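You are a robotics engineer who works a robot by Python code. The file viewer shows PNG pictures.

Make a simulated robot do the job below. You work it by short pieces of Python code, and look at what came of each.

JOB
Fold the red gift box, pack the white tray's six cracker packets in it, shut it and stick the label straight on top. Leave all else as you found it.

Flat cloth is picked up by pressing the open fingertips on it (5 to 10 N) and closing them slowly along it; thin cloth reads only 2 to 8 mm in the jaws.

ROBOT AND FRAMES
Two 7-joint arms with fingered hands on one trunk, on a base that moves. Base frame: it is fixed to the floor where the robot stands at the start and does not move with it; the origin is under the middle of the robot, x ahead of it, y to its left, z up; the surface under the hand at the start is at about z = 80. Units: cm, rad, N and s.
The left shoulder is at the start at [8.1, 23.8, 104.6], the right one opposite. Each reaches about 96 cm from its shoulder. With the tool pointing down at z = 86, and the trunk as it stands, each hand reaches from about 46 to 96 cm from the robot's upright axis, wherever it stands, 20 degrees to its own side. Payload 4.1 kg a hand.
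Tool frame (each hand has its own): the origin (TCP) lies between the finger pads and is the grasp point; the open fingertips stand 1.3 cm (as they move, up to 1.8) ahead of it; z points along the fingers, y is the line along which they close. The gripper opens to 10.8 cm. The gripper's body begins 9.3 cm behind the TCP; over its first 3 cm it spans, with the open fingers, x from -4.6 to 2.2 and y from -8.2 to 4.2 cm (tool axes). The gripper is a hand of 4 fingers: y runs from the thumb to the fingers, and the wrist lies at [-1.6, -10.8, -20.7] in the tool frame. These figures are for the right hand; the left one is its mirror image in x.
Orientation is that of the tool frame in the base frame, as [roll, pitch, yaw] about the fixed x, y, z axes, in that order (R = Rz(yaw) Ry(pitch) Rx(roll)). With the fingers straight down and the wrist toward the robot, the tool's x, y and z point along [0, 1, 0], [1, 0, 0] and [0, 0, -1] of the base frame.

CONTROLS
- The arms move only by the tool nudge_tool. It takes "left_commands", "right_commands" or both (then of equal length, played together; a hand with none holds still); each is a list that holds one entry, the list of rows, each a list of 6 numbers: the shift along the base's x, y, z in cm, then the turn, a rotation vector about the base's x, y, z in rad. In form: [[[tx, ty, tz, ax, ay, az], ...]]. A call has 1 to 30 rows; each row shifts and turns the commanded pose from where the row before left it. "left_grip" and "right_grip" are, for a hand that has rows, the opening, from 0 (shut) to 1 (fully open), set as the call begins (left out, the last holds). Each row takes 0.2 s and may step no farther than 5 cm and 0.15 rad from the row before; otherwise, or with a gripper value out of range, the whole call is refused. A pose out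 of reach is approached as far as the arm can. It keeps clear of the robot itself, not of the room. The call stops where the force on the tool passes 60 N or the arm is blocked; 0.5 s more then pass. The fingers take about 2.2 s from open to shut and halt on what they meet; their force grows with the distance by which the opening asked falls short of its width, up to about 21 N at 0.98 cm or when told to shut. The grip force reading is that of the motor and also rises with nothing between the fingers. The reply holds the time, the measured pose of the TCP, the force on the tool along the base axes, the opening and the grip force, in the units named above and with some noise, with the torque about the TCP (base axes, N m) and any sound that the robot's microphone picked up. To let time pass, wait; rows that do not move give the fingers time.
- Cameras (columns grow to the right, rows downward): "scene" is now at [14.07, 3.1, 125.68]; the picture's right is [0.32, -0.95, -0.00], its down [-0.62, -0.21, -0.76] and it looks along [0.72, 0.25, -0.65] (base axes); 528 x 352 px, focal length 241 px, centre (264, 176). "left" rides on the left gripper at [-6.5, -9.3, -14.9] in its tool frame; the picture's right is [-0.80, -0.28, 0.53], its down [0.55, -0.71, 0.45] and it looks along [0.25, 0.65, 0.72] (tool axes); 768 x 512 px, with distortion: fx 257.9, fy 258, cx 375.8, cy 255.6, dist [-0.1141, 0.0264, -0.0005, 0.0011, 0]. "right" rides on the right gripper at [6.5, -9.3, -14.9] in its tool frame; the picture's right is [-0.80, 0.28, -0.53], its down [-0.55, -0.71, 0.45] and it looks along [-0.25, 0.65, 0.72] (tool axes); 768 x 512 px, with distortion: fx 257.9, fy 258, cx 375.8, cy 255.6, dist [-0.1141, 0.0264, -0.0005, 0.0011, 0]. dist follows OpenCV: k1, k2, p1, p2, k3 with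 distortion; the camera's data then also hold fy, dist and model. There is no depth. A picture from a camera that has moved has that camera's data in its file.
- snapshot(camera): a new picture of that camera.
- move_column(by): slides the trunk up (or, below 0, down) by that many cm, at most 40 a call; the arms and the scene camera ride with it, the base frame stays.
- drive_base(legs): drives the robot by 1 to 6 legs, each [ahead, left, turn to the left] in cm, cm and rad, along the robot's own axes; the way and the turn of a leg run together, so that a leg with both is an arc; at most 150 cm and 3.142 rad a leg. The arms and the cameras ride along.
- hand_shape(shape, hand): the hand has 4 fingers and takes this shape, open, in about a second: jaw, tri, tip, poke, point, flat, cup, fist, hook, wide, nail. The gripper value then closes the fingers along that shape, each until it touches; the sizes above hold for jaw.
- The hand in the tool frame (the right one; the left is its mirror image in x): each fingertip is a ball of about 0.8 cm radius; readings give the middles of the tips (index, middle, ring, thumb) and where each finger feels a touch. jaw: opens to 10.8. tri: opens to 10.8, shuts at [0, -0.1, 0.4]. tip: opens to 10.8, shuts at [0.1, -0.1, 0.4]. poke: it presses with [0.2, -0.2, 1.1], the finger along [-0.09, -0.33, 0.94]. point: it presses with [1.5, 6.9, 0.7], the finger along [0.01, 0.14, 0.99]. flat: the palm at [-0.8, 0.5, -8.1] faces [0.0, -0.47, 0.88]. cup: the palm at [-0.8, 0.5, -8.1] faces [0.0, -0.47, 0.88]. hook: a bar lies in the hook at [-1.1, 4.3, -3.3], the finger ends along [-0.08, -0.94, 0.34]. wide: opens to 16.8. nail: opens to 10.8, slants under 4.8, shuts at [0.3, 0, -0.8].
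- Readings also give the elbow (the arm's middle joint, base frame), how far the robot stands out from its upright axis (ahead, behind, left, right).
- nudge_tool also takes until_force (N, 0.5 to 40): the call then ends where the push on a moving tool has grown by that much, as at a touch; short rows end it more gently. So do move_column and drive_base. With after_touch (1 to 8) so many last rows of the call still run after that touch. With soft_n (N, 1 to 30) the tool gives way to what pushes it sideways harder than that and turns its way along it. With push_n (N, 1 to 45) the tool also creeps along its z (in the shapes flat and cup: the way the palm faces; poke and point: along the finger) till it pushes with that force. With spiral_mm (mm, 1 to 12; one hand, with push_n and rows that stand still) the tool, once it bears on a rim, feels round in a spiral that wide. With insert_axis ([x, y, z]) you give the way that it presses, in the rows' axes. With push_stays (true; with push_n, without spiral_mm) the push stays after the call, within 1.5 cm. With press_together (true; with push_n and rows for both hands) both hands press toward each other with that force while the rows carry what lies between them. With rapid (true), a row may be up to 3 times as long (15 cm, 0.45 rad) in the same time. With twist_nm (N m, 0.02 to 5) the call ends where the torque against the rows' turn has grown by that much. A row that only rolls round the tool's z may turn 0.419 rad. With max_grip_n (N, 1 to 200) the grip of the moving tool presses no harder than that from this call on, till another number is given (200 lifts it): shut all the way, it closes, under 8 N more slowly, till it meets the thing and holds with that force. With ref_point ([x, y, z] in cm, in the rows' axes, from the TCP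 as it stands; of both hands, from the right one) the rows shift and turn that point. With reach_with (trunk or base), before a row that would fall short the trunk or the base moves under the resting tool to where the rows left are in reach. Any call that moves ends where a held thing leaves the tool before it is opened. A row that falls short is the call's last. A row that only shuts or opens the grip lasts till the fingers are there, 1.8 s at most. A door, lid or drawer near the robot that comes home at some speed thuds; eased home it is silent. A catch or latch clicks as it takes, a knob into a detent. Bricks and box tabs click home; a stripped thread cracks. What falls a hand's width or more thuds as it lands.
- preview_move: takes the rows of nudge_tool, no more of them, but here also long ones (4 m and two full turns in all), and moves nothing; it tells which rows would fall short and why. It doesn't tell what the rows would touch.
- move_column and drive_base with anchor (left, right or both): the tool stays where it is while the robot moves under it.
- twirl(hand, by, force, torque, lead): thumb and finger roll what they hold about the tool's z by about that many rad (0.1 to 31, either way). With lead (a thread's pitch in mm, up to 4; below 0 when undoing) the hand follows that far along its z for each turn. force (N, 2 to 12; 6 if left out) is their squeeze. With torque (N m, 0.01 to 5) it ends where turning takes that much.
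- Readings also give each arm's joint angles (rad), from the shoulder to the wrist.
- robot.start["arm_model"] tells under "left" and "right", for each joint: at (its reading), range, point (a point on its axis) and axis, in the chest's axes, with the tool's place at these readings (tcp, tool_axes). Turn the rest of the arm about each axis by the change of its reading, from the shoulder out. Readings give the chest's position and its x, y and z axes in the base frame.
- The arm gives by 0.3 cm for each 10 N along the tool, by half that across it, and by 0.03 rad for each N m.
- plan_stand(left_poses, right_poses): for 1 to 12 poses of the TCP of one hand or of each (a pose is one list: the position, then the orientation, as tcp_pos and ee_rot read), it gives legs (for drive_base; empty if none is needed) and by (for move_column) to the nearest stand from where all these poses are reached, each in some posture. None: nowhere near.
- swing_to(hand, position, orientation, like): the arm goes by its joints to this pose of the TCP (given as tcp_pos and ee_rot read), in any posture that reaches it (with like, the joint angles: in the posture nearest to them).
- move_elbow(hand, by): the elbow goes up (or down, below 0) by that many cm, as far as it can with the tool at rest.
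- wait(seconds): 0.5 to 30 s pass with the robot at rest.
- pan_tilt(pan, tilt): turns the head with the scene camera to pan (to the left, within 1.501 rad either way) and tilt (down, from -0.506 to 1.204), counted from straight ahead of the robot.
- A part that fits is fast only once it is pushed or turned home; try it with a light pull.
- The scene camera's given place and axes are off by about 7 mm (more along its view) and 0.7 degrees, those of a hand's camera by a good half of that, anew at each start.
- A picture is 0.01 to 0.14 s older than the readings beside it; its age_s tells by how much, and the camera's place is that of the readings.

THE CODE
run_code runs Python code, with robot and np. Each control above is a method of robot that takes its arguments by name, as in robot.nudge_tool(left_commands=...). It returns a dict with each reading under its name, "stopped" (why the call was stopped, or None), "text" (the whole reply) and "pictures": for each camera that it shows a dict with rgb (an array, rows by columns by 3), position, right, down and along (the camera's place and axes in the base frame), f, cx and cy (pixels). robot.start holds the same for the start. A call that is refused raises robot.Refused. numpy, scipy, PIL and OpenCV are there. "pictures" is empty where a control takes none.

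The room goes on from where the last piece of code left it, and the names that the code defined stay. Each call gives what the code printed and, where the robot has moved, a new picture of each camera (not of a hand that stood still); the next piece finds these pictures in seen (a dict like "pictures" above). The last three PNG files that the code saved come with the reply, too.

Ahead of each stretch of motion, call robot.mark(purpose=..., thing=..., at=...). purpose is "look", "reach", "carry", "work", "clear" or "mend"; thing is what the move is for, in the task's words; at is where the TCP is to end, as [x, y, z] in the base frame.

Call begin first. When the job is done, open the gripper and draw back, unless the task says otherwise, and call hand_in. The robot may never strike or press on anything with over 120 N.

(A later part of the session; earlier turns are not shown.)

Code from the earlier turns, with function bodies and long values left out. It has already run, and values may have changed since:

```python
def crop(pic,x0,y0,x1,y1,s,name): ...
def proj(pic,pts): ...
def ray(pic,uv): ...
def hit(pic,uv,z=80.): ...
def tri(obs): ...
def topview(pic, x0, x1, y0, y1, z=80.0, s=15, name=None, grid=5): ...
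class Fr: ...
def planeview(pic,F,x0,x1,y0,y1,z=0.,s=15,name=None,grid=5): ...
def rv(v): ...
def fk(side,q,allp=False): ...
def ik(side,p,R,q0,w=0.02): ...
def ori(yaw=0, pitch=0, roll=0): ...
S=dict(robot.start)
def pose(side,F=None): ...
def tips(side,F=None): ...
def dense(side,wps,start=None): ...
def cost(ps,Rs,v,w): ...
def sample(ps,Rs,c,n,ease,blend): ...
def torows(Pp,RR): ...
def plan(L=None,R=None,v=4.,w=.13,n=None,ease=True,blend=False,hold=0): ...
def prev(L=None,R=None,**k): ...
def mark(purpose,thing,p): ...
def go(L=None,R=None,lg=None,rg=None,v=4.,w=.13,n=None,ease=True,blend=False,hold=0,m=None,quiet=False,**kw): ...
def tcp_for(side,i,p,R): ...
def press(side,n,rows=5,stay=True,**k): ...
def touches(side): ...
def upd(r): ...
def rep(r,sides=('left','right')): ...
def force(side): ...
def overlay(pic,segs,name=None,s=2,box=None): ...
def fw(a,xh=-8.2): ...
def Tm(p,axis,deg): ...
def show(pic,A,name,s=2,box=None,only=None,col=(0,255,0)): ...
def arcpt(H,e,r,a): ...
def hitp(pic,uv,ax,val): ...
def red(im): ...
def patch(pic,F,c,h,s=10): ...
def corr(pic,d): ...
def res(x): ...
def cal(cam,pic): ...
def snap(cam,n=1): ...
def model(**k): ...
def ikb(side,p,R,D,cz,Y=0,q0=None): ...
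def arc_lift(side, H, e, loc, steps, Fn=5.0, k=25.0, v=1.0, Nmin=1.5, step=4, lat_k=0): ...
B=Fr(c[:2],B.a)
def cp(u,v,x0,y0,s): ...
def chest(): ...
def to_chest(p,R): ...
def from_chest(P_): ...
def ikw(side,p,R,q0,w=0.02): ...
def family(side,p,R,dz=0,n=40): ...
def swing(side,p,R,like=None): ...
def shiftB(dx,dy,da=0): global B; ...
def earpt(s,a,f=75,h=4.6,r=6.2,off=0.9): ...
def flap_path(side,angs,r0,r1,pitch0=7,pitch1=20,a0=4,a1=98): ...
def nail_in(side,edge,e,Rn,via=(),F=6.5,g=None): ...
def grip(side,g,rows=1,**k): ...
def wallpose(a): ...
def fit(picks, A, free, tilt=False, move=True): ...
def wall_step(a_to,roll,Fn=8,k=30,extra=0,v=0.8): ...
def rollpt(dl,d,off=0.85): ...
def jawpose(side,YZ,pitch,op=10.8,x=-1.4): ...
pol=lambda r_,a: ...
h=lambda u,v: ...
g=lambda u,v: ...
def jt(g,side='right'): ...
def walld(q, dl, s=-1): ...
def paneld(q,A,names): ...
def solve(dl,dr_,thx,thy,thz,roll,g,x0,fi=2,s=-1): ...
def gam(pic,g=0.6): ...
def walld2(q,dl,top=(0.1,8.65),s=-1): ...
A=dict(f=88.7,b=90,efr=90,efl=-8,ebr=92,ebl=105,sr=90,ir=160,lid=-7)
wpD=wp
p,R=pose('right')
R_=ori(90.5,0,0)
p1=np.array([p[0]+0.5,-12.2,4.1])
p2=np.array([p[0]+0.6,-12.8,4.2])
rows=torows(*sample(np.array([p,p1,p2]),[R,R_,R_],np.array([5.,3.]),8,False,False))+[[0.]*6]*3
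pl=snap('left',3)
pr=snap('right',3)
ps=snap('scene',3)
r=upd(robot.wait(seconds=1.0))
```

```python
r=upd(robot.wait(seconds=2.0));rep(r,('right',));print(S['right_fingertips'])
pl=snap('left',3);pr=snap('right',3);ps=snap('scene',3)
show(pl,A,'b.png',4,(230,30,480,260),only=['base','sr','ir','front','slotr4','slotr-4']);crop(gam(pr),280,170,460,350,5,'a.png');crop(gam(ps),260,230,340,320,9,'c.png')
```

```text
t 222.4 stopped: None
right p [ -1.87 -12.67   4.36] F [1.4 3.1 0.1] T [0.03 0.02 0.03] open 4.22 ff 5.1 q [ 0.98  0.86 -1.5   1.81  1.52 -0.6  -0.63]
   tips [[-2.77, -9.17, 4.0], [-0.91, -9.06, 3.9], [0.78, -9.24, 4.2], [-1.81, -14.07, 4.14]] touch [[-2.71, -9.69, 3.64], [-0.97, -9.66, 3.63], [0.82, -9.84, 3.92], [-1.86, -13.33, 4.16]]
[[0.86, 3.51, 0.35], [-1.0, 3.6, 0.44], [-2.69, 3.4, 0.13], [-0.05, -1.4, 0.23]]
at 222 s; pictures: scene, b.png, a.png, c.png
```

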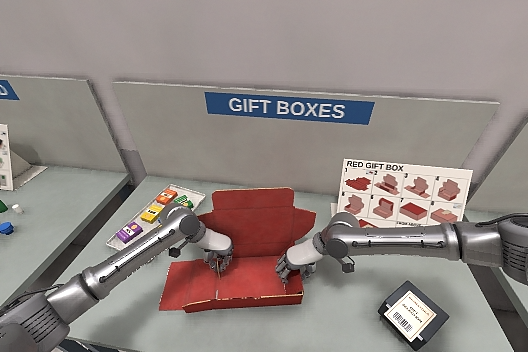

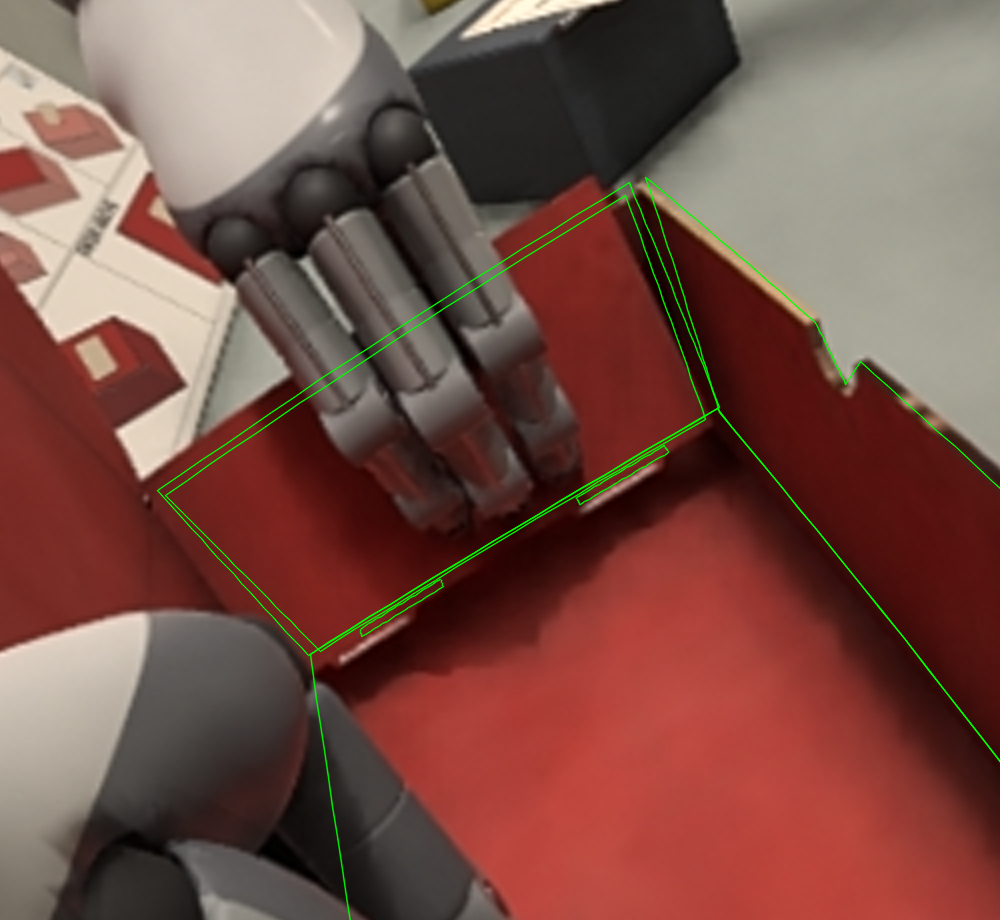

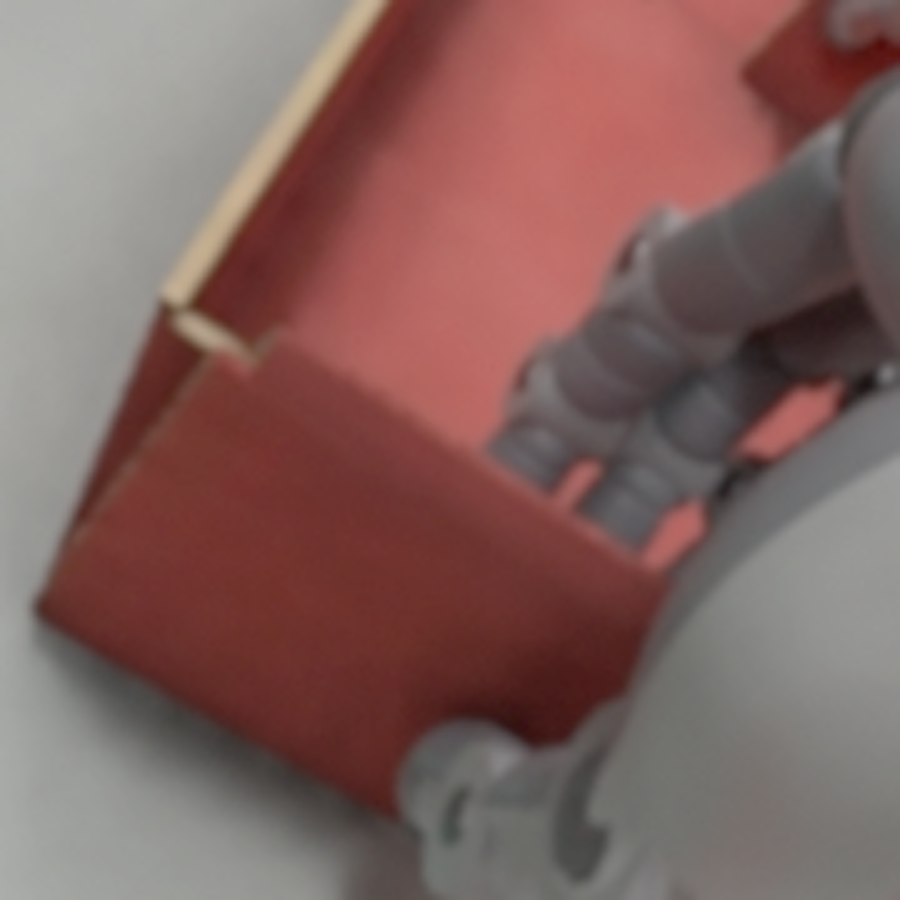

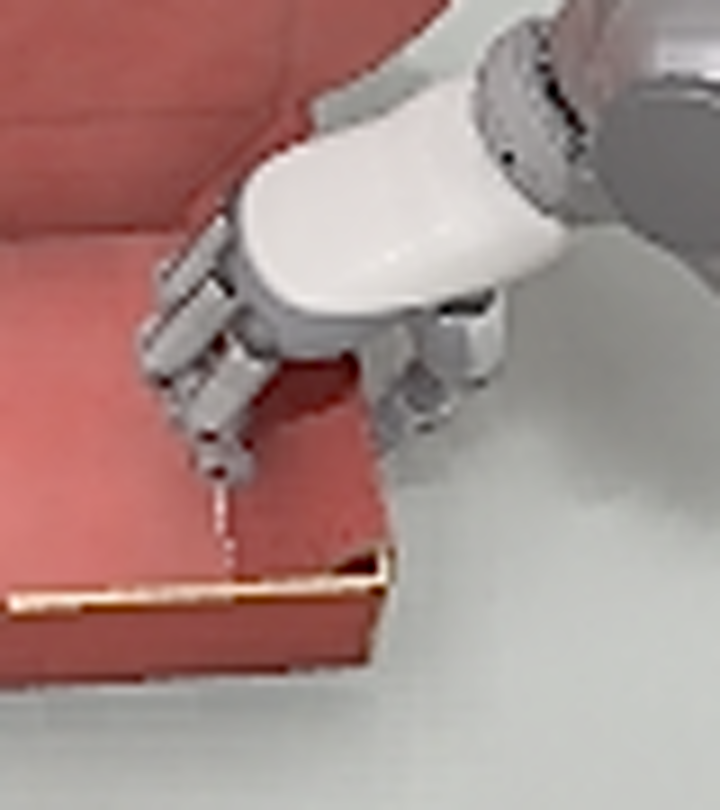

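```python
mark('work','red gift box',pose('right')[0])
r=grip('right',0.0,rows=6,max_grip_n=200);print(S['right_fingertips']);rep(r,('left',))
pl=snap('left',3);pr=snap('right',3);ps=snap('scene',3)
show(pl,A,'b.png',4,(230,30,480,260),only=['base','sr','ir','front','slotr4','slotr-4']);crop(gam(pr),280,170,460,350,5,'a.png');crop(gam(ps),260,230,340,320,9,'c.png')
```

```text
t 224.1 stopped: None
right p [ -1.87 -12.67   4.38] F [0.2 2.7 0.6] T [0.01 0.02 0.01] open 4.13 ff 4.8 q [ 0.98  0.86 -1.5   1.81  1.52 -0.6  -0.64]
   tips [[-2.77, -9.17, 4.02], [-0.91, -9.06, 3.92], [0.78, -9.24, 4.22], [-1.81, -14.07, 4.16]] touch [[-2.68, -9.64, 3.71], [-0.88, -9.67, 3.53], [0.85, -9.79, 3.92], [-1.94, -13.27, 4.15]]
[[0.86, 3.51, 0.35], [-1.0, 3.6, 0.44], [-2.69, 3.4, 0.13], [-0.05, -1.4, 0.23]]
t 224.1 stopped: None
left p [ 2.19 10.82  4.39] F [ 0.4  1.5 14. ] T [0.16 0.01 0.05] open 0.22 ff 21.1 q [ 0.56  0.6  -0.73  1.63  1.31 -1.25 -0.72]
   tips [[1.9, 11.1, 4.22], [3.96, 11.01, 10.53], [5.73, 11.17, 11.11], [2.14, 12.44, 4.11]] touch [[1.79, 11.48, 4.24], None, None, [2.23, 11.83, 4.13]]
at 224 s; pictures: scene, b.png, a.png, c.png
```

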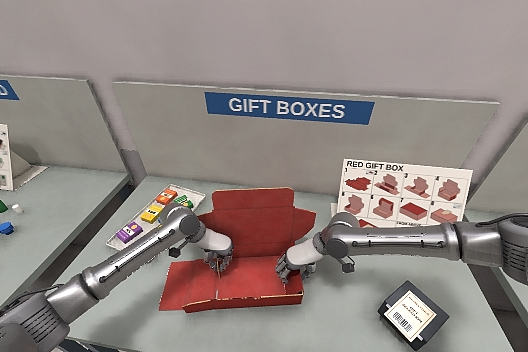

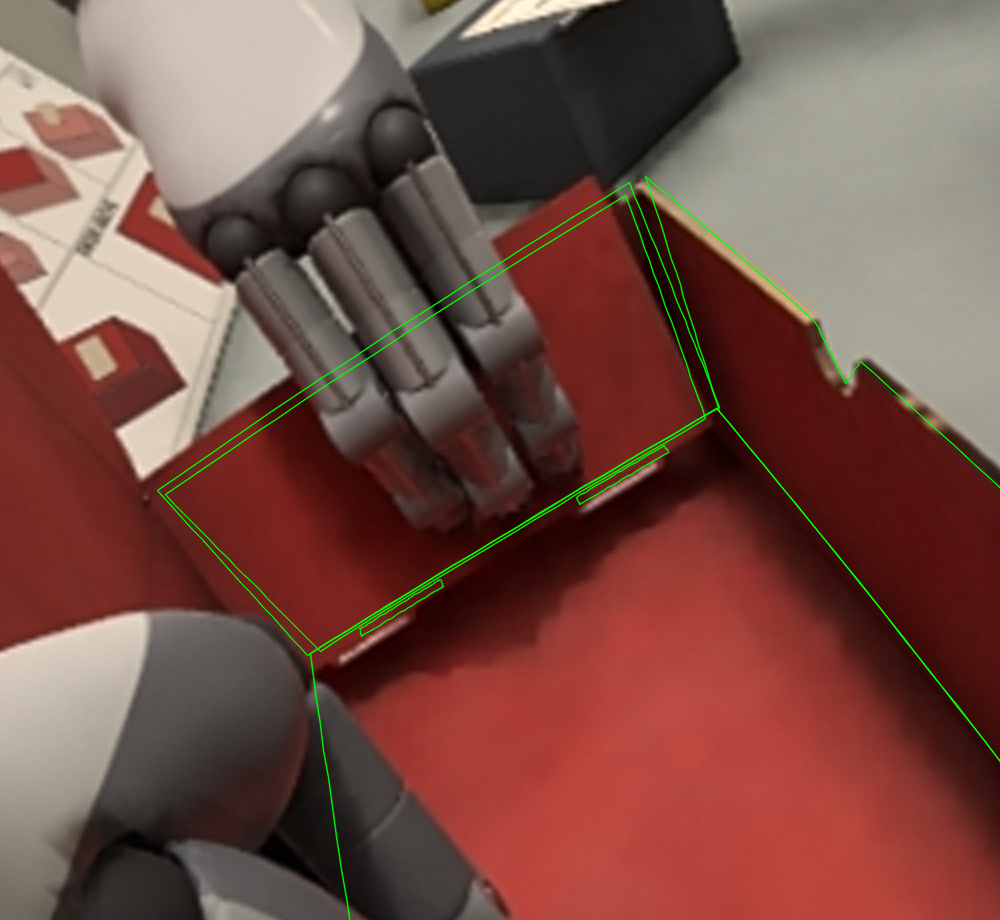

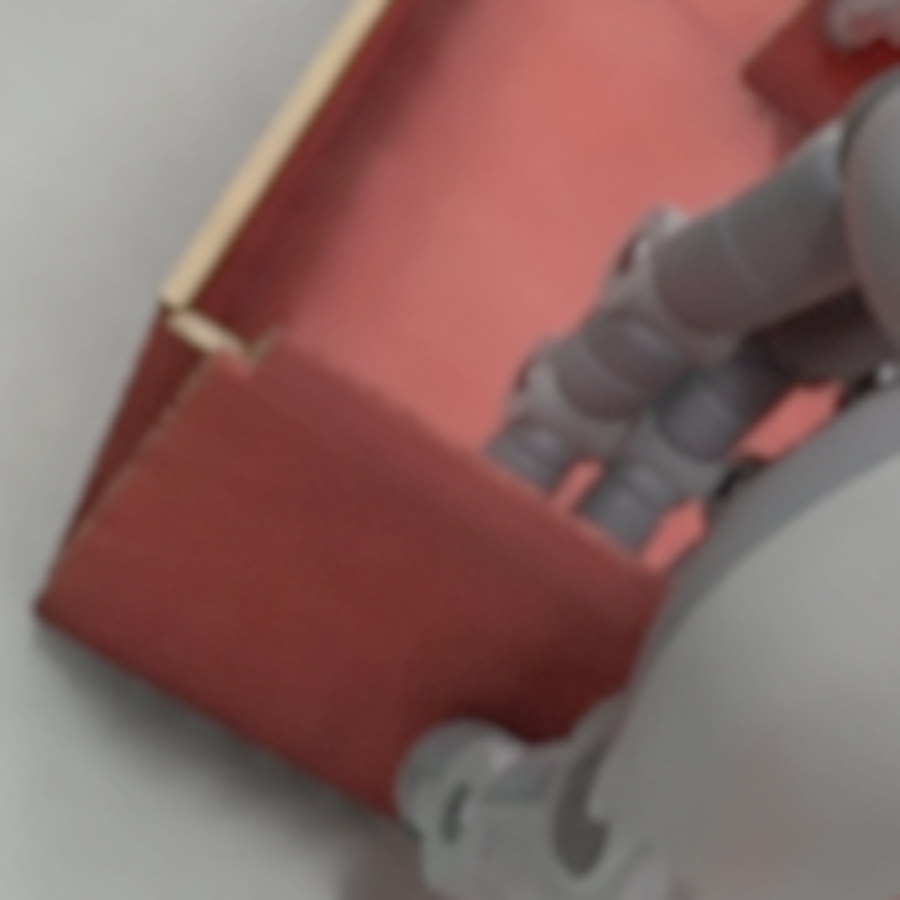

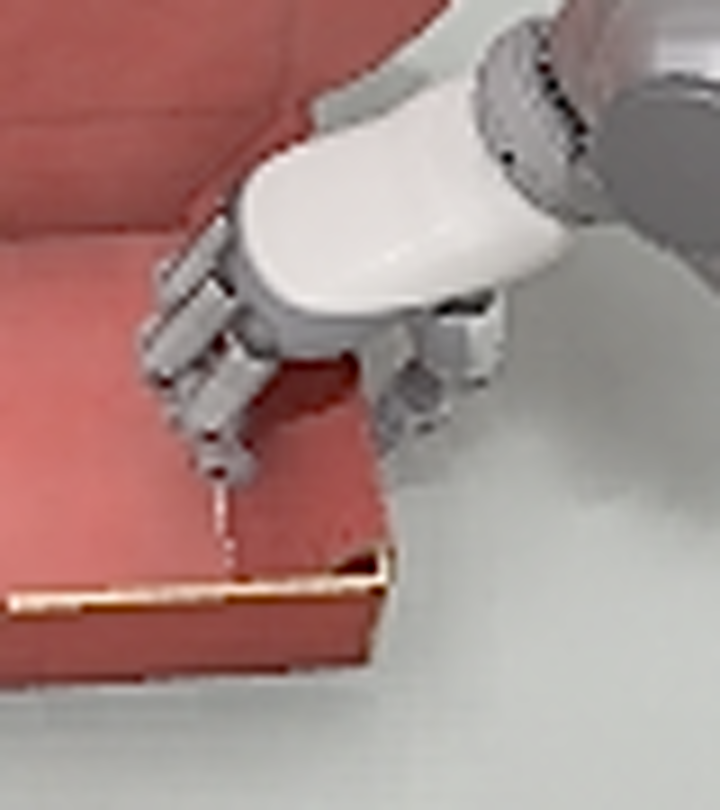

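```python
p,R=pose('right')
r=go(R=[(p+[0,-0.1,-0.6],ori(90.5,6,0))],rg=0.1,n=5,ease=False,hold=3,m=('work','red gift box'));print(S['right_fingertips']);rep(r,('left',))
```

```text
t 226.2 stopped: None
right p [ -1.97 -12.97   3.78] F [0.2 2.2 1.8] T [ 0.05 -0.02  0.01] open 3.75 ff 10.3 q [ 0.92  0.87 -1.43  1.77  1.69 -0.57 -0.85]
   tips [[-2.83, -9.83, 3.71], [-0.94, -9.62, 3.7], [0.63, -9.76, 4.17], [-2.04, -14.21, 3.58]] touch [[-2.88, -10.16, 3.43], [-0.99, -10.24, 3.44], None, [-2.05, -13.53, 3.43]]
[[0.83, 3.12, 0.39], [-1.06, 3.32, 0.42], [-2.63, 3.21, -0.07], [0.08, -1.25, 0.07]]
t 226.2 stopped: None
left p [ 2.19 10.8   4.41] F [ 0.1  1.  13.7] T [0.13 0.02 0.1 ] open 0.14 ff 20.7 q [ 0.57  0.6  -0.73  1.63  1.31 -1.25 -0.72]
   tips [[1.89, 11.08, 4.24], [3.95, 10.99, 10.55], [5.72, 11.15, 11.13], [2.13, 12.42, 4.13]] touch [[1.89, 11.5, 4.27], None, None, [2.19, 11.8, 4.25]]
at 226 s; pictures: scene, right
```

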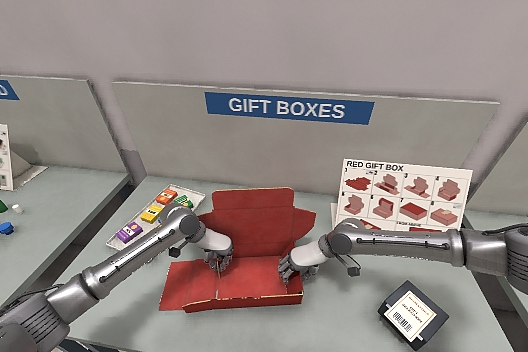

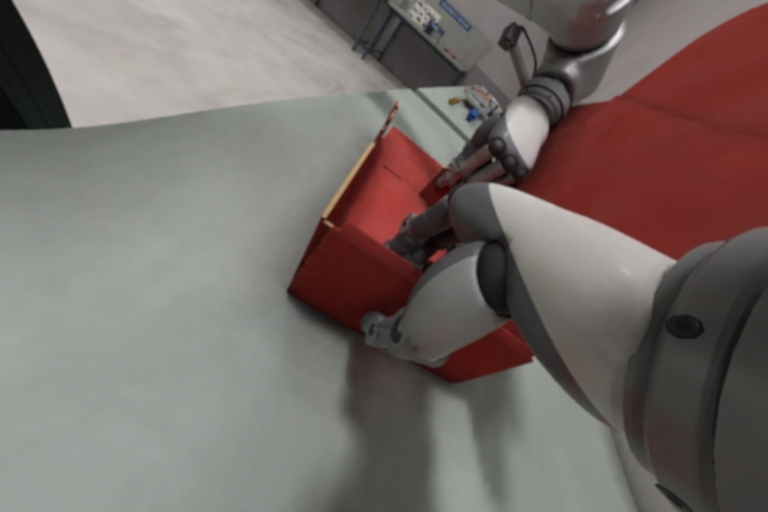

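```python
r=upd(robot.wait(seconds=1.0));rep(r,('right',));print(S['right_fingertips'])
pl=snap('left',4);pr=snap('right',4);ps=snap('scene',4)
crop(gam(pl),250,50,440,230,5,'b.png');crop(gam(pr),280,180,400,300,8,'a.png');crop(gam(pr),430,290,560,400,7,'c.png')
```

```text
t 227.2 stopped: None
right p [ -1.92 -12.94   3.61] F [ 1.8  0.1 -0.4] T [-0.03  0.01  0.05] open 3.37 ff 18.3 q [ 0.92  0.87 -1.43  1.77  1.69 -0.57 -0.84]
   tips [[-2.64, -9.88, 3.53], [-1.0, -9.76, 3.55], [0.72, -9.97, 3.88], [-2.05, -13.97, 3.38]] touch [[-2.75, -10.36, 3.24], [-0.92, -10.4, 3.23], [0.74, -10.48, 3.68], [-2.03, -13.41, 3.31]]
[[0.69, 3.04, 0.37], [-0.96, 3.15, 0.37], [-2.67, 2.95, 0.01], [0.14, -1.05, 0.13]]
at 228 s; pictures: scene, right, b.png, a.png, c.png
```

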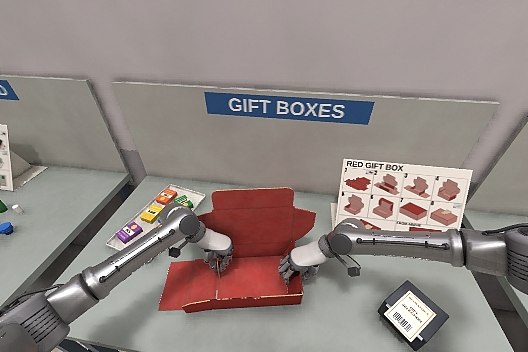

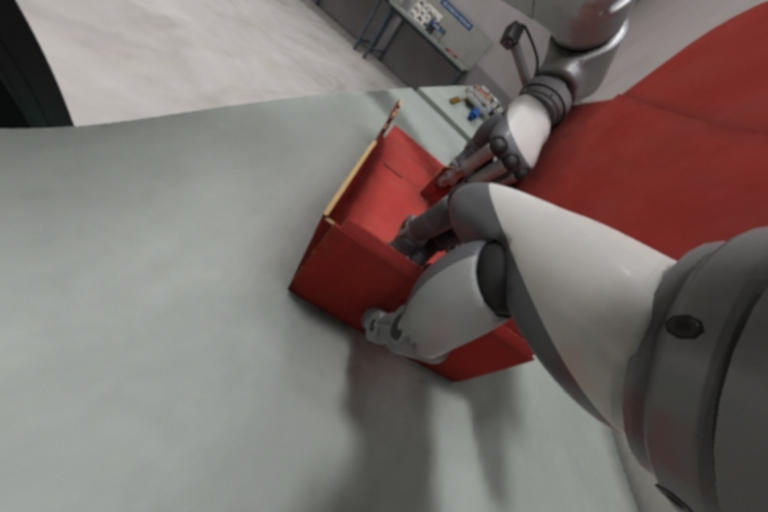

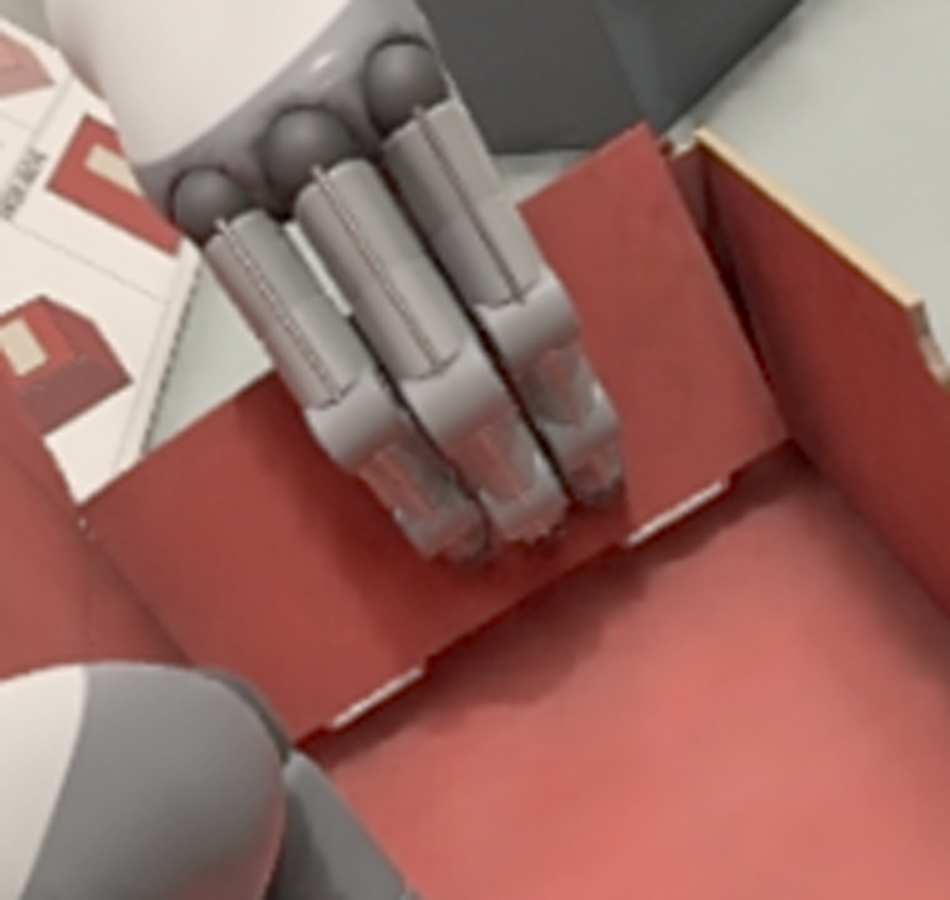

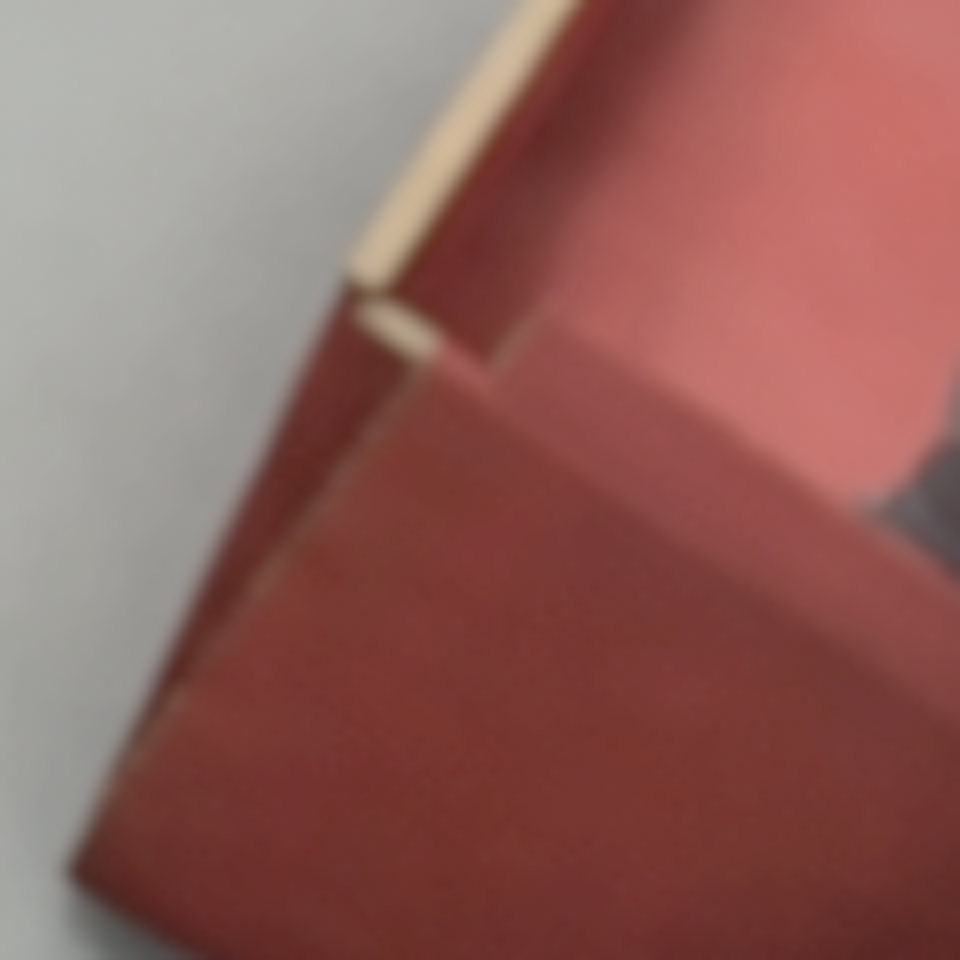

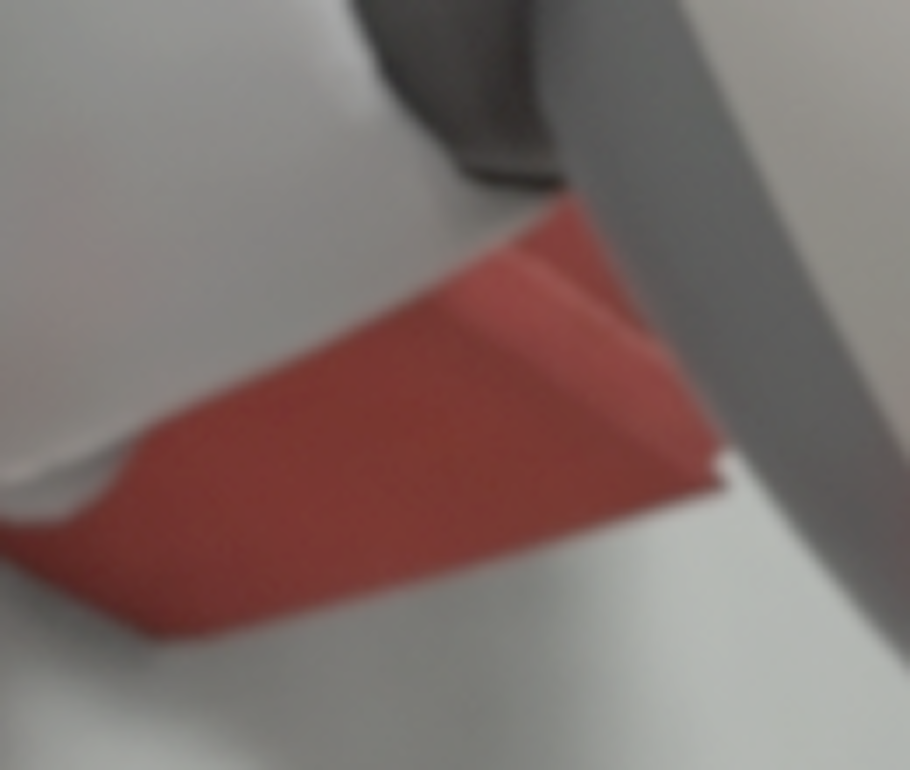

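```python
pk=[(pr,cp(72,872,280,180,8),'sr',0),(pr,cp(432,362,280,180,8),'sr',1),(pr,cp(728,487,430,290,7),'sr',2),(pr,cp(358,275,280,180,8),'front',1),
(pl,cp(700,132,250,50,5),'front',1),(pl,cp(918,303,250,50,5),'front',2),(pl,cp(82,522,250,50,5),'back',1)]
x=fit(pk,A,['f','sr'])
shiftB(x[0],x[1],np.degrees(x[2]));A['f']=x[6];A['sr']=x[7]
a=hitp(pr,cp(432,362,280,180,8),2,8.05);b=hitp(pr,cp(495,400,280,180,8),2,8.05);print(a,b)
print(hitp(pr,cp(548,310,280,180,8),0,b[0]))
print('top tri',B.b(tri([(pr,cp(548,310,280,180,8)),(pl,cp(645,124,250,50,5))])[0]),tri([(pr,cp(548,310,280,180,8)),(pl,cp(645,124,250,50,5))])[1])
print(np.round(tips('right'),2),touches('right'))
for uv,xx in [((790,438),-7.78),((645,124),-8.12),((82,503),8.12),((675,512),-4.4),((378,698),4.4)]: print(np.round(hitp(pl,cp(*uv,250,50,5),0,xx),2))
```

```text
shift [ 0.29 -0.08] turn 0.64 z 0.00 tilt [-0. -0.] {'f': np.float64(83.7), 'sr': np.float64(89.6)}
[[-0.4, -0.6], [1.4, 0.2], [-1.5, 0.4], [0.1, 0.2], [0.3, -1.7], [-0.4, -0.6], [1.2, 1.4]]
[ -8.53961893 -13.17300998   8.05      ] [ -8.05500469 -13.13267791   8.05      ]
[ -8.05500469 -12.2293076    8.2021708 ]
top tri [ -8.08175378 -12.77114241   8.6421626 ] [array([0.4, 0.4]), array([ 0.2, -0.1])]
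[[ -3.05  -9.77   3.53]
 [ -1.4   -9.66   3.55]
 [  0.31  -9.9    3.88]
 [ -2.5  -13.87   3.38]] [[-3.16, -10.25, 3.24], [-1.33, -10.31, 3.23], [0.33, -10.41, 3.68], [-2.47, -13.31, 3.31]]
[-7.78 -9.27  1.78]
[ -8.12 -13.21   8.49]
[  8.12 -13.07   8.44]
[-4.4  -7.77  2.58]
[ 4.4  -9.06  1.63]
at 228 s; pictures: none, as the robot has not moved
```

```python
PK=np.array([-0.1,0.05,0.35])   # left poke ball centre (approx.)
def boxpts(lo,hi): return np.array([[x,y,z] for x in (lo[0],hi[0]) for y in (lo[1],hi[1]) for z in (lo[2],hi[2])])
p,R=pose('left');print(p,np.round(R,2))
for yaw,pt,rl in [(-35,38,0),(-45,35,10),(-50,30,18),(-25,35,0)]:
    R_=ori(yaw,pt,rl);p_=np.array([-7,-13.9,9.0])-R_@PK
    kn=np.array([[3.8,3.4,-5],[3.8,3.4,-9],[-1,3.4,-4],[3.8,0,-4.5],[0,-5,-4],[-6.5,-9.3,-14.9],[1.6,-10.8,-20.7]])@R_.T+p_
    print(yaw,pt,rl,np.round(kn,1).tolist())
    wp=[(p+[-0.8,0,6.2],ori(-85,3,2)),(np.array([-5,3,13.]),ori(-70,15,5)),(p_+[-1.5,2,3],R_),(p_,R_)]
    prev(L=wp);q=np.array(S['left_joint angles'])
    for a,b in wp:
        q,e=ikw('left',a,b,q)
    print('   ',np.round(q,2),np.round(from_chest(fk('left',q,True)[2][3]),0),round(e,2))
```

```text
[ 2.02493571 10.83958753  4.41      ] [[ 0.99  0.04 -0.12]
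 [ 0.04 -1.    0.03]
 [-0.12 -0.03 -0.99]]
-35 38 0 [[-5.3, -10.3, 15.3], [-7.3, -8.9, 18.4], [-7.5, -14.6, 14.5], [-7.2, -9.0, 12.8], [-12.4, -10.0, 9.3], [-24.4, -9.5, 15.3], [-23.6, -0.2, 18.9]]
12 rows: every row is in reach
left fingertips at the last pose, as now bent (base frame): [[71.8, 3.9, 88.3], [68.3, 6.2, 93.4], [68.3, 8.0, 93.9], [71.0, 4.4, 87.4]]
    [-0.35 -0.34 -0.65  1.83 -0.06 -0.45 -0.4 ] [-56.  10.  19.] 0.0
-45 35 10 [[-5.3, -11.7, 15.9], [-7.3, -10.5, 19.1], [-8.1, -15.4, 14.2], [-6.8, -9.7, 13.6], [-11.7, -9.2, 9.7], [-23.9, -7.6, 14.9], [-22.0, 0.8, 20.1]]
11 rows: every row is in reach
left fingertips at the last pose, as now bent (base frame): [[71.8, 4.0, 88.3], [68.6, 5.9, 93.7], [68.8, 7.6, 94.6], [71.1, 4.8, 87.5]]
    [-0.21 -0.17 -0.72  1.86 -0.07 -0.56 -0.38] [-52.  16.  17.] 0.0
-50 30 18 [[-5.5, -12.9, 16.2], [-7.6, -12.1, 19.5], [-8.5, -16.1, 13.9], [-6.7, -10.5, 14.2], [-11.4, -9.1, 10.2], [-23.8, -7.5, 15.1], [-21.6, -0.1, 21.7]]
10 rows: every row is in reach
left fingertips at the last pose, as now bent (base frame): [[71.8, 4.0, 88.3], [68.8, 5.3, 94.0], [69.1, 6.7, 95.2], [71.2, 5.0, 87.7]]
    [-0.11 -0.08 -0.82  1.85 -0.21 -0.65 -0.25] [-49.  19.  16.] 0.0
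-25 35 0 [[-5.6, -10.2, 15.3], [-7.7, -9.3, 18.6], [-7.2, -14.8, 14.5], [-7.9, -9.2, 12.9], [-13.0, -11.0, 9.7], [-24.6, -12.8, 16.1], [-25.3, -3.5, 20.0]]
13 rows: every row is in reach
left fingertips at the last pose, as now bent (base frame): [[71.8, 3.8, 88.3], [68.3, 5.5, 93.6], [67.9, 7.2, 94.2], [70.9, 4.2, 87.4]]
    [-0.3  -0.27 -0.74  1.68 -0.83 -0.42  0.47] [-55.  12.  18.] 0.0
at 228 s; pictures: scene
```

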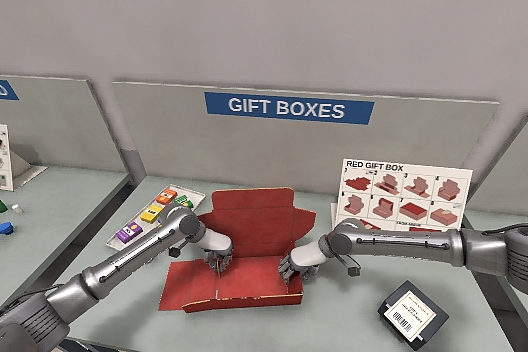

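```python
for yaw,pt,rl in [(-60,25,28),(-50,33,25),(-70,22,32),(-40,42,15)]:
    R_=ori(yaw,pt,rl);p_=np.array([-7,-13.9,9.0])-R_@PK
    kn=np.array([[3.8,3.4,-5],[3.8,3.4,-9],[-1,3.4,-4],[3.8,0,-4.5],[0,-5,-4],[-6.5,-9.3,-14.9],[1.6,-10.8,-20.7]])@R_.T+p_
    print(yaw,pt,rl,np.round(kn,1).tolist(),'finger dir',np.round(R_@[0.09,-0.33,0.94],2))
    wp=[(p+[-0.8,0,6.2],ori(-85,3,2)),(np.array([-5,3,13.]),ori(-75,15,15)),(p_+[-1.5,2,3],R_),(p_,R_)]
    prev(L=wp);q=np.array(S['left_joint angles'])
    for a,b in wp:
        q,e=ikw('left',a,b,q)
    print('   ',np.round(q,2),np.round(from_chest(fk('left',q,True)[2][3]),0),round(e,2))
```

```text
-60 25 28 [[-6.2, -14.3, 16.4], [-8.5, -13.7, 19.6], [-9.3, -16.6, 13.3], [-6.8, -11.4, 14.7], [-10.9, -8.7, 10.6], [-23.4, -6.1, 14.7], [-21.0, -0.3, 22.6]] finger dir [ 0.52  0.19 -0.83]
10 rows: every row is in reach
left fingertips at the last pose, as now bent (base frame): [[71.8, 4.1, 88.2], [68.7, 4.7, 94.0], [69.2, 5.9, 95.4], [71.4, 5.3, 87.8]]
    [-0.06 -0.05 -0.84  1.87 -0.14 -0.73 -0.47] [-47.  20.  15.] 0.0
-50 33 25 [[-6.4, -13.3, 16.4], [-8.9, -12.5, 19.4], [-9.1, -16.2, 13.6], [-7.3, -10.7, 14.3], [-11.5, -9.0, 9.9], [-24.3, -7.3, 13.3], [-22.8, -0.3, 20.4]] finger dir [ 0.53  0.14 -0.84]
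10 rows: every row is in reach
left fingertips at the last pose, as now bent (base frame): [[71.8, 4.1, 88.2], [68.2, 4.9, 93.7], [68.5, 6.3, 95.0], [71.3, 5.1, 87.6]]
    [-0.2  -0.16 -0.77  1.84 -0.18 -0.54 -0.53] [-52.  16.  16.] 0.0
-70 22 32 [[-6.6, -14.9, 16.3], [-9.0, -14.2, 19.5], [-9.8, -16.5, 13.0], [-6.8, -11.8, 14.9], [-10.1, -8.3, 10.9], [-22.3, -4.2, 14.6], [-19.5, 0.7, 23.0]] finger dir [ 0.58  0.16 -0.8 ]
10 rows: every row is in reach
left fingertips at the last pose, as now bent (base frame): [[71.9, 4.2, 88.2], [68.7, 4.8, 94.0], [69.3, 5.7, 95.5], [71.6, 5.5, 87.9]]
    [ 0.04  0.05 -0.89  1.9  -0.01 -0.77 -0.56] [-43.  23.  15.] 0.0
-40 42 15 [[-6.4, -11.5, 16.0], [-9.0, -10.4, 18.9], [-8.8, -15.4, 14.1], [-7.7, -9.6, 13.5], [-12.0, -9.5, 8.9], [-25.0, -8.6, 12.2], [-24.3, -0.1, 17.5]] finger dir [ 0.5   0.   -0.86]
12 rows: every row is in reach
left fingertips at the last pose, as now bent (base frame): [[71.9, 4.0, 88.2], [67.8, 5.6, 93.2], [67.8, 7.2, 94.1], [71.2, 4.8, 87.3]]
    [-0.34 -0.28 -0.68  1.83  0.03 -0.36 -0.7 ] [-56.  12.  18.] 0.0
at 228 s; pictures: scene
```

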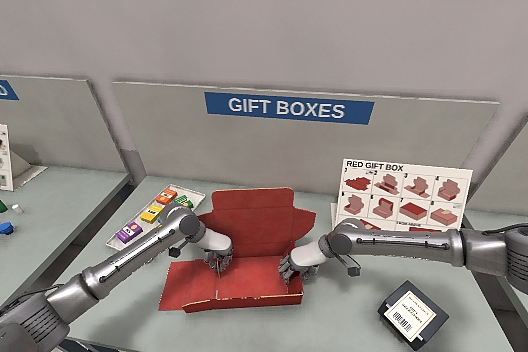

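```python
p,R=pose('left')
mark('clear','red gift box',p+[-0.8,0,6.5])
rows=[[0.]*6]*2+plan(L=[(p+[-0.2,0.3,3],R),(p+[-1.5,0,6.8],ori(-85,4,3))],v=2.5)['left']
r=upd(robot.nudge_tool(left_commands=[rows],left_grip=0.25));rep(r)
r=upd(robot.hand_shape(shape='poke',hand='left'));print(S['left_fingertips'])
RP=ori(-55,29,26);PK=np.array(S['left_fingertips'][0])
pP=np.array([-7,-14.0,9.15])-RP@PK
r=go(L=[(np.array([-5,2,13.]),ori(-72,17,16)),(pP+[-1.5,2.5,3],RP),(pP+[-0.2,0,1.0],RP)],v=3.5,blend=True,m=('reach','red gift box','left'))
rep(r,('right',));print('elbow',np.round(B.b(S['left_elbow']),1))
```

```text
t 231.1 stopped: None
left p [ 0.15 11.01 10.51] F [ 0.3 -0.6 -0.1] T [0.01 0.02 0.01] open 2.76 ff 0.2 q [ 0.45  0.7  -0.65  1.96  1.2  -1.16 -0.6 ]
   tips [[0.33, 8.84, 10.21], [0.72, 11.82, 15.57], [2.49, 12.39, 16.56], [0.02, 13.3, 9.99]] touch None
right p [ -2.3  -12.91   3.69] F [-1.1 -0.4 -0.6] T [-0.09 -0.04 -0.03] open 2.78 ff 21.2 q [ 0.92  0.87 -1.43  1.77  1.68 -0.57 -0.84]
   tips [[-3.23, -10.2, 3.51], [-1.33, -10.2, 3.5], [0.44, -10.29, 3.93], [-2.34, -13.57, 3.53]] touch [[-3.16, -10.64, 3.44], [-1.46, -10.71, 3.4], [0.39, -10.9, 3.79], [-2.35, -12.98, 3.63]]
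[[-0.21, 0.45, 0.4], [0.99, -0.49, -4.63], [2.73, -0.77, -5.46], [-0.61, -0.1, -4.16]]
t 235.8 stopped: None
left p [ -7.25 -13.59  10.41] F [ 0.1 -0.6 -0.3] T [0.01 0.01 0.  ] open 0.0 ff 0.1 q [-0.01  0.05 -0.93  1.88 -0.31 -0.67 -0.15]
   tips [[-7.28, -13.68, 10.02], [-9.6, -11.87, 14.59], [-9.02, -10.58, 15.91], [-10.41, -12.89, 13.45]] touch None
t 235.8 stopped: None
right p [ -2.36 -12.94   3.58] F [-0.1 -0.5 -0.2] T [-0.05 -0.    0.  ] open 2.73 ff 21.4 q [ 0.92  0.86 -1.43  1.77  1.68 -0.57 -0.84]
   tips [[-3.24, -10.35, 3.42], [-1.31, -10.34, 3.49], [0.3, -10.39, 3.83], [-2.52, -13.64, 3.42]] touch [[-3.27, -10.91, 3.33], [-1.35, -10.95, 3.36], [0.33, -11.03, 3.72], [-2.44, -13.06, 3.44]]
elbow [-45.1  23.8  15.1]
at 236 s; pictures: scene, right, left
```

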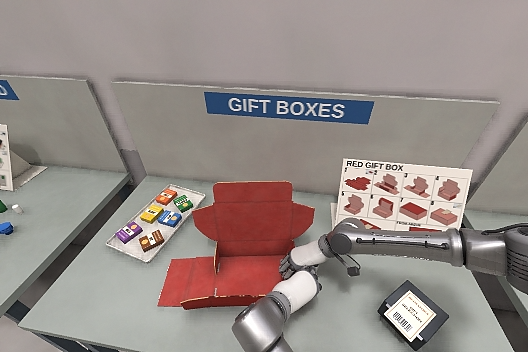

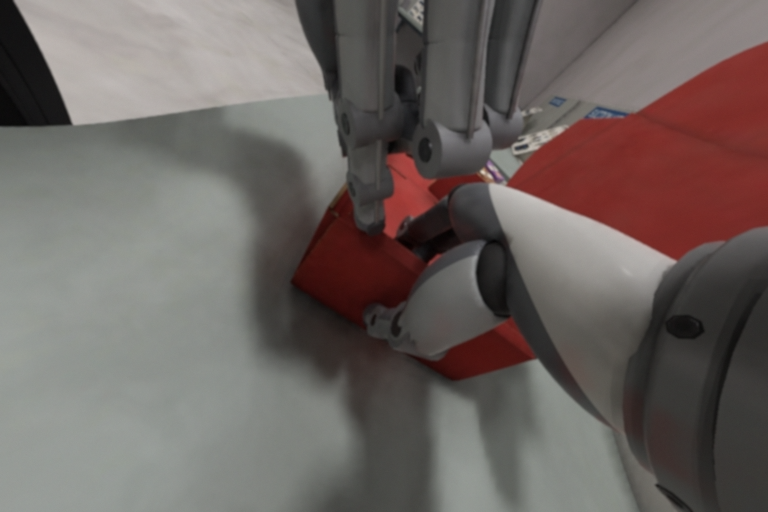

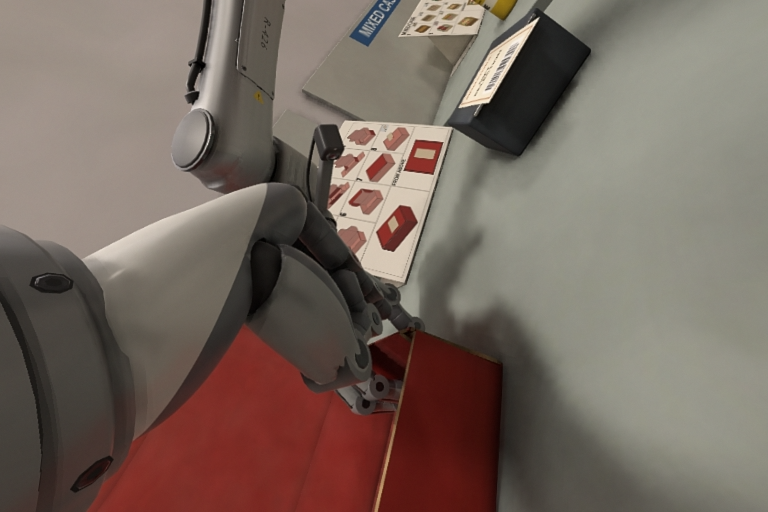

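```python
pl=snap('left',4);pr=snap('right',4);ps=snap('scene',4)
A['b']=84;A['lid']=0;A['ebl']=92
crop(gam(pr),280,160,420,300,7,'a.png');crop(gam(pl),340,290,520,420,5,'b.png');show(ps,A,'c.png',5,(140,170,330,330))
```

```text
at 236 s; pictures: a.png, b.png, c.png
```

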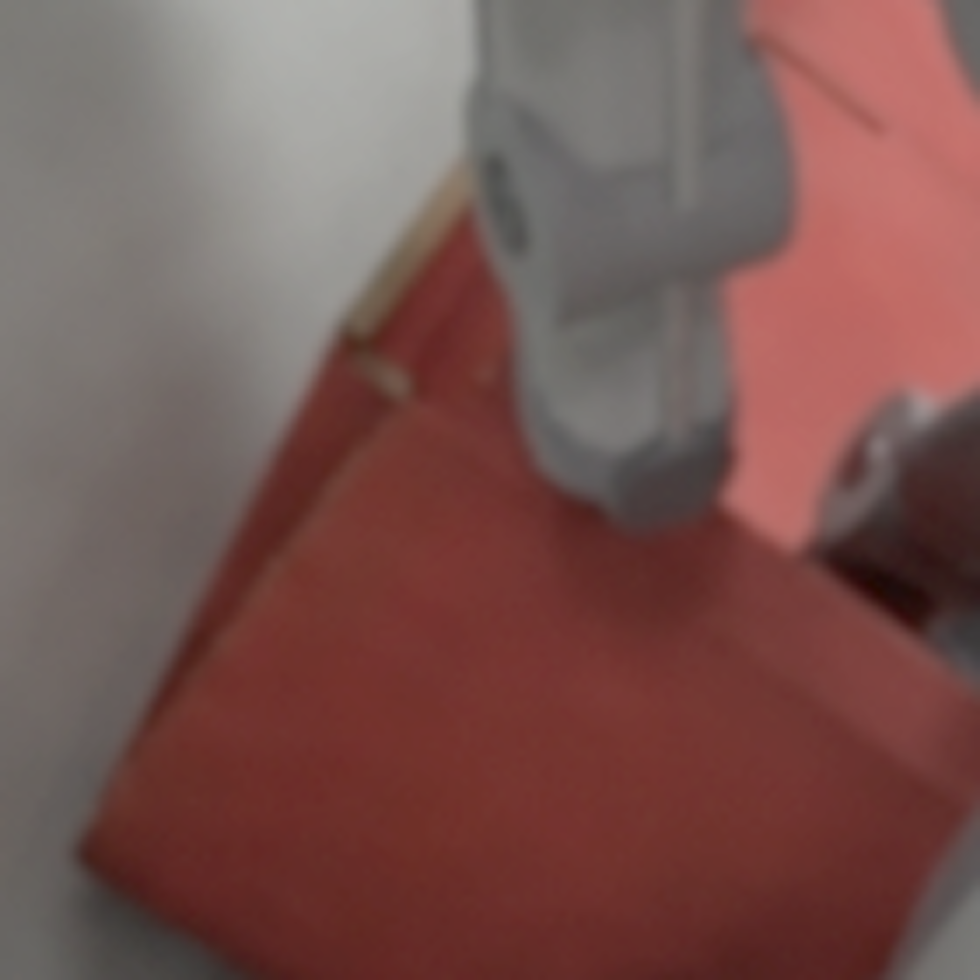

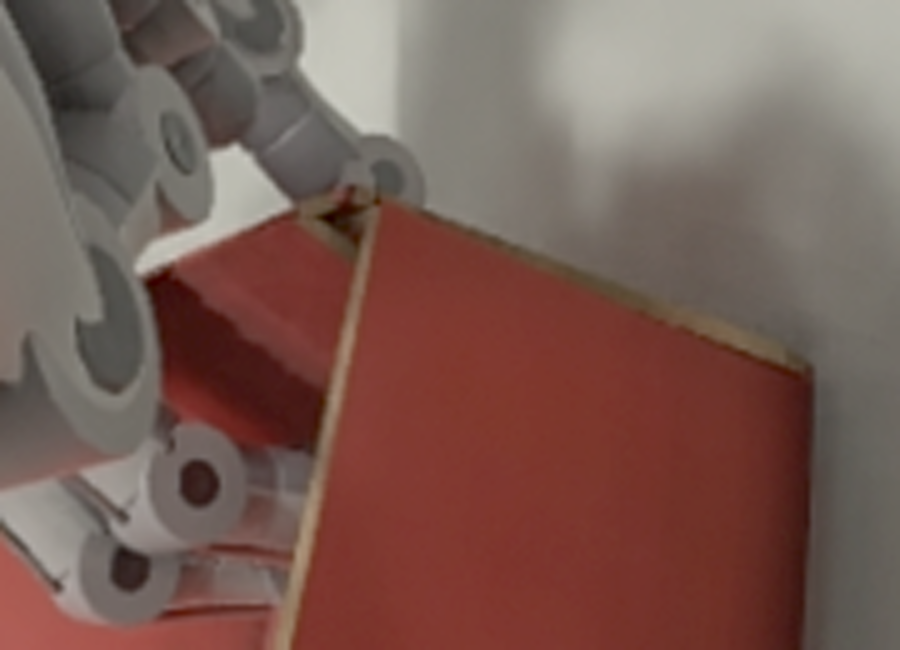

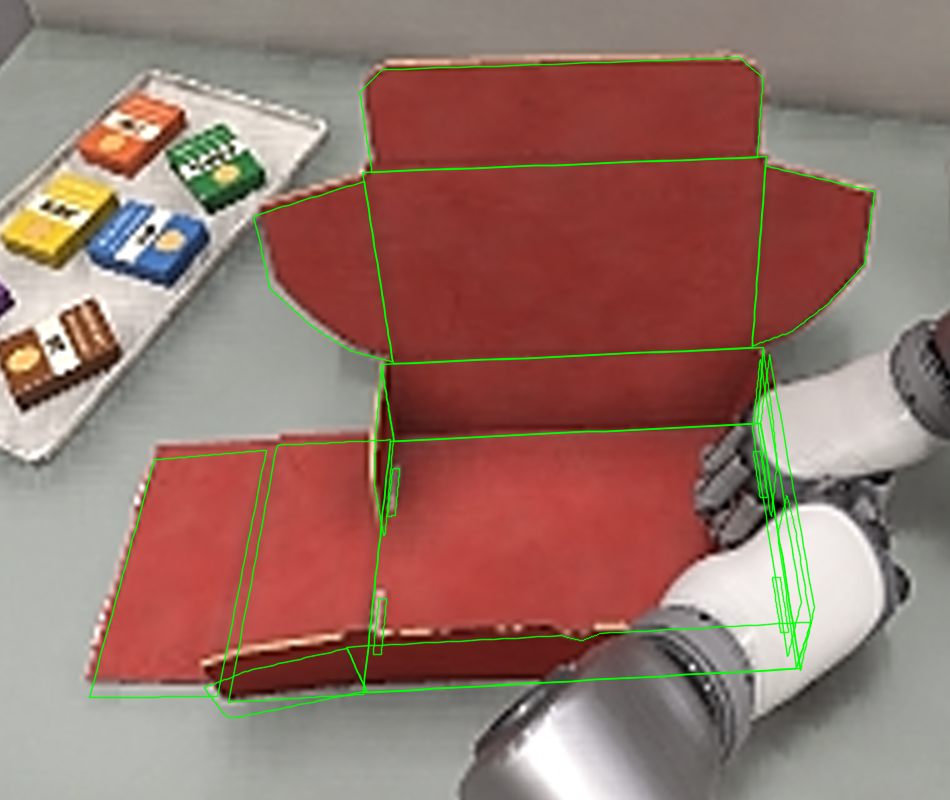

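```python
pk=[(pr,cp(82,855,280,160,7),'sr',0),(pr,cp(408,405,280,160,7),'sr',1),(pr,cp(355,332,280,160,7),'front',1),
(pl,cp(375,203,340,290,5),'front',1),(pl,cp(808,376,340,290,5),'front',0),(pl,cp(352,192,340,290,5),'sr',1),
(ps,cp(87,678,140,170,5),'il',1),(ps,cp(158,446,140,170,5),'il',2),(ps,cp(257,211,140,170,5),'dl',4),(ps,cp(877,190,140,170,5),'dr',4)]
x=fit(pk,A,['f','sr','b'],tilt=True)
x=fit(pk,A,['f','sr','b'])
shiftB(x[0],x[1],np.degrees(x[2]));A['f']=x[6];A['sr']=x[7];A['b']=x[8]
t=tri([(pr,cp(480,368,280,160,7)),(pl,cp(303,212,340,290,5))]);print('apex',B.b(t[0]),t[1])
t=tri([(pr,cp(408,405,280,160,7)),(pl,cp(352,192,340,290,5))]);print('crease1',B.b(t[0]),t[1])
print(np.round(tips('left'),2)[0],np.round(tips('right'),2),touches('right'))
```

```text
shift [0.33 0.14] turn -1.50 z -0.07 tilt [-0.3  0. ] {'f': np.float64(84.5), 'sr': np.float64(89.6), 'b': np.float64(84.2)}
[[-0.6, 0.4], [0.4, -0.5], [-0.2, 0.3], [-0.1, -0.1], [-0.6, 2.3], [0.2, -0.5], [0.5, 0.3], [0.3, 0.2], [-0.1, -0.6], [-0.3, 0.7]]
shift [0.31 0.19] turn -1.41 z -0.00 tilt [-0. -0.] {'f': np.float64(84.6), 'sr': np.float64(89.7), 'b': np.float64(84.3)}
[[-0.5, 0.1], [0.4, -0.5], [-0.3, 0.5], [-0.1, -0.3], [-0.6, 2.7], [0.2, -0.5], [0.1, 0.2], [-0.0, 0.0], [-0.1, -0.7], [-0.1, 0.8]]
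apex [ -8.15484488 -12.6987977    8.45455217] [array([ 1.1, -0.6]), array([ 1. , -0.4])]
crease1 [ -8.45679477 -13.07542908   8.00233197] [array([ 0.5, -0.2]), array([ 0.4, -0.2])]
[ -7.24 -14.05  10.02] [[ -3.29 -10.62   3.42]
 [ -1.36 -10.56   3.49]
 [  0.25 -10.58   3.83]
 [ -2.49 -13.89   3.42]] [[-3.31, -11.18, 3.33], [-1.39, -11.17, 3.36], [0.29, -11.22, 3.72], [-2.43, -13.31, 3.44]]
at 236 s; pictures: none, as the robot has not moved
```

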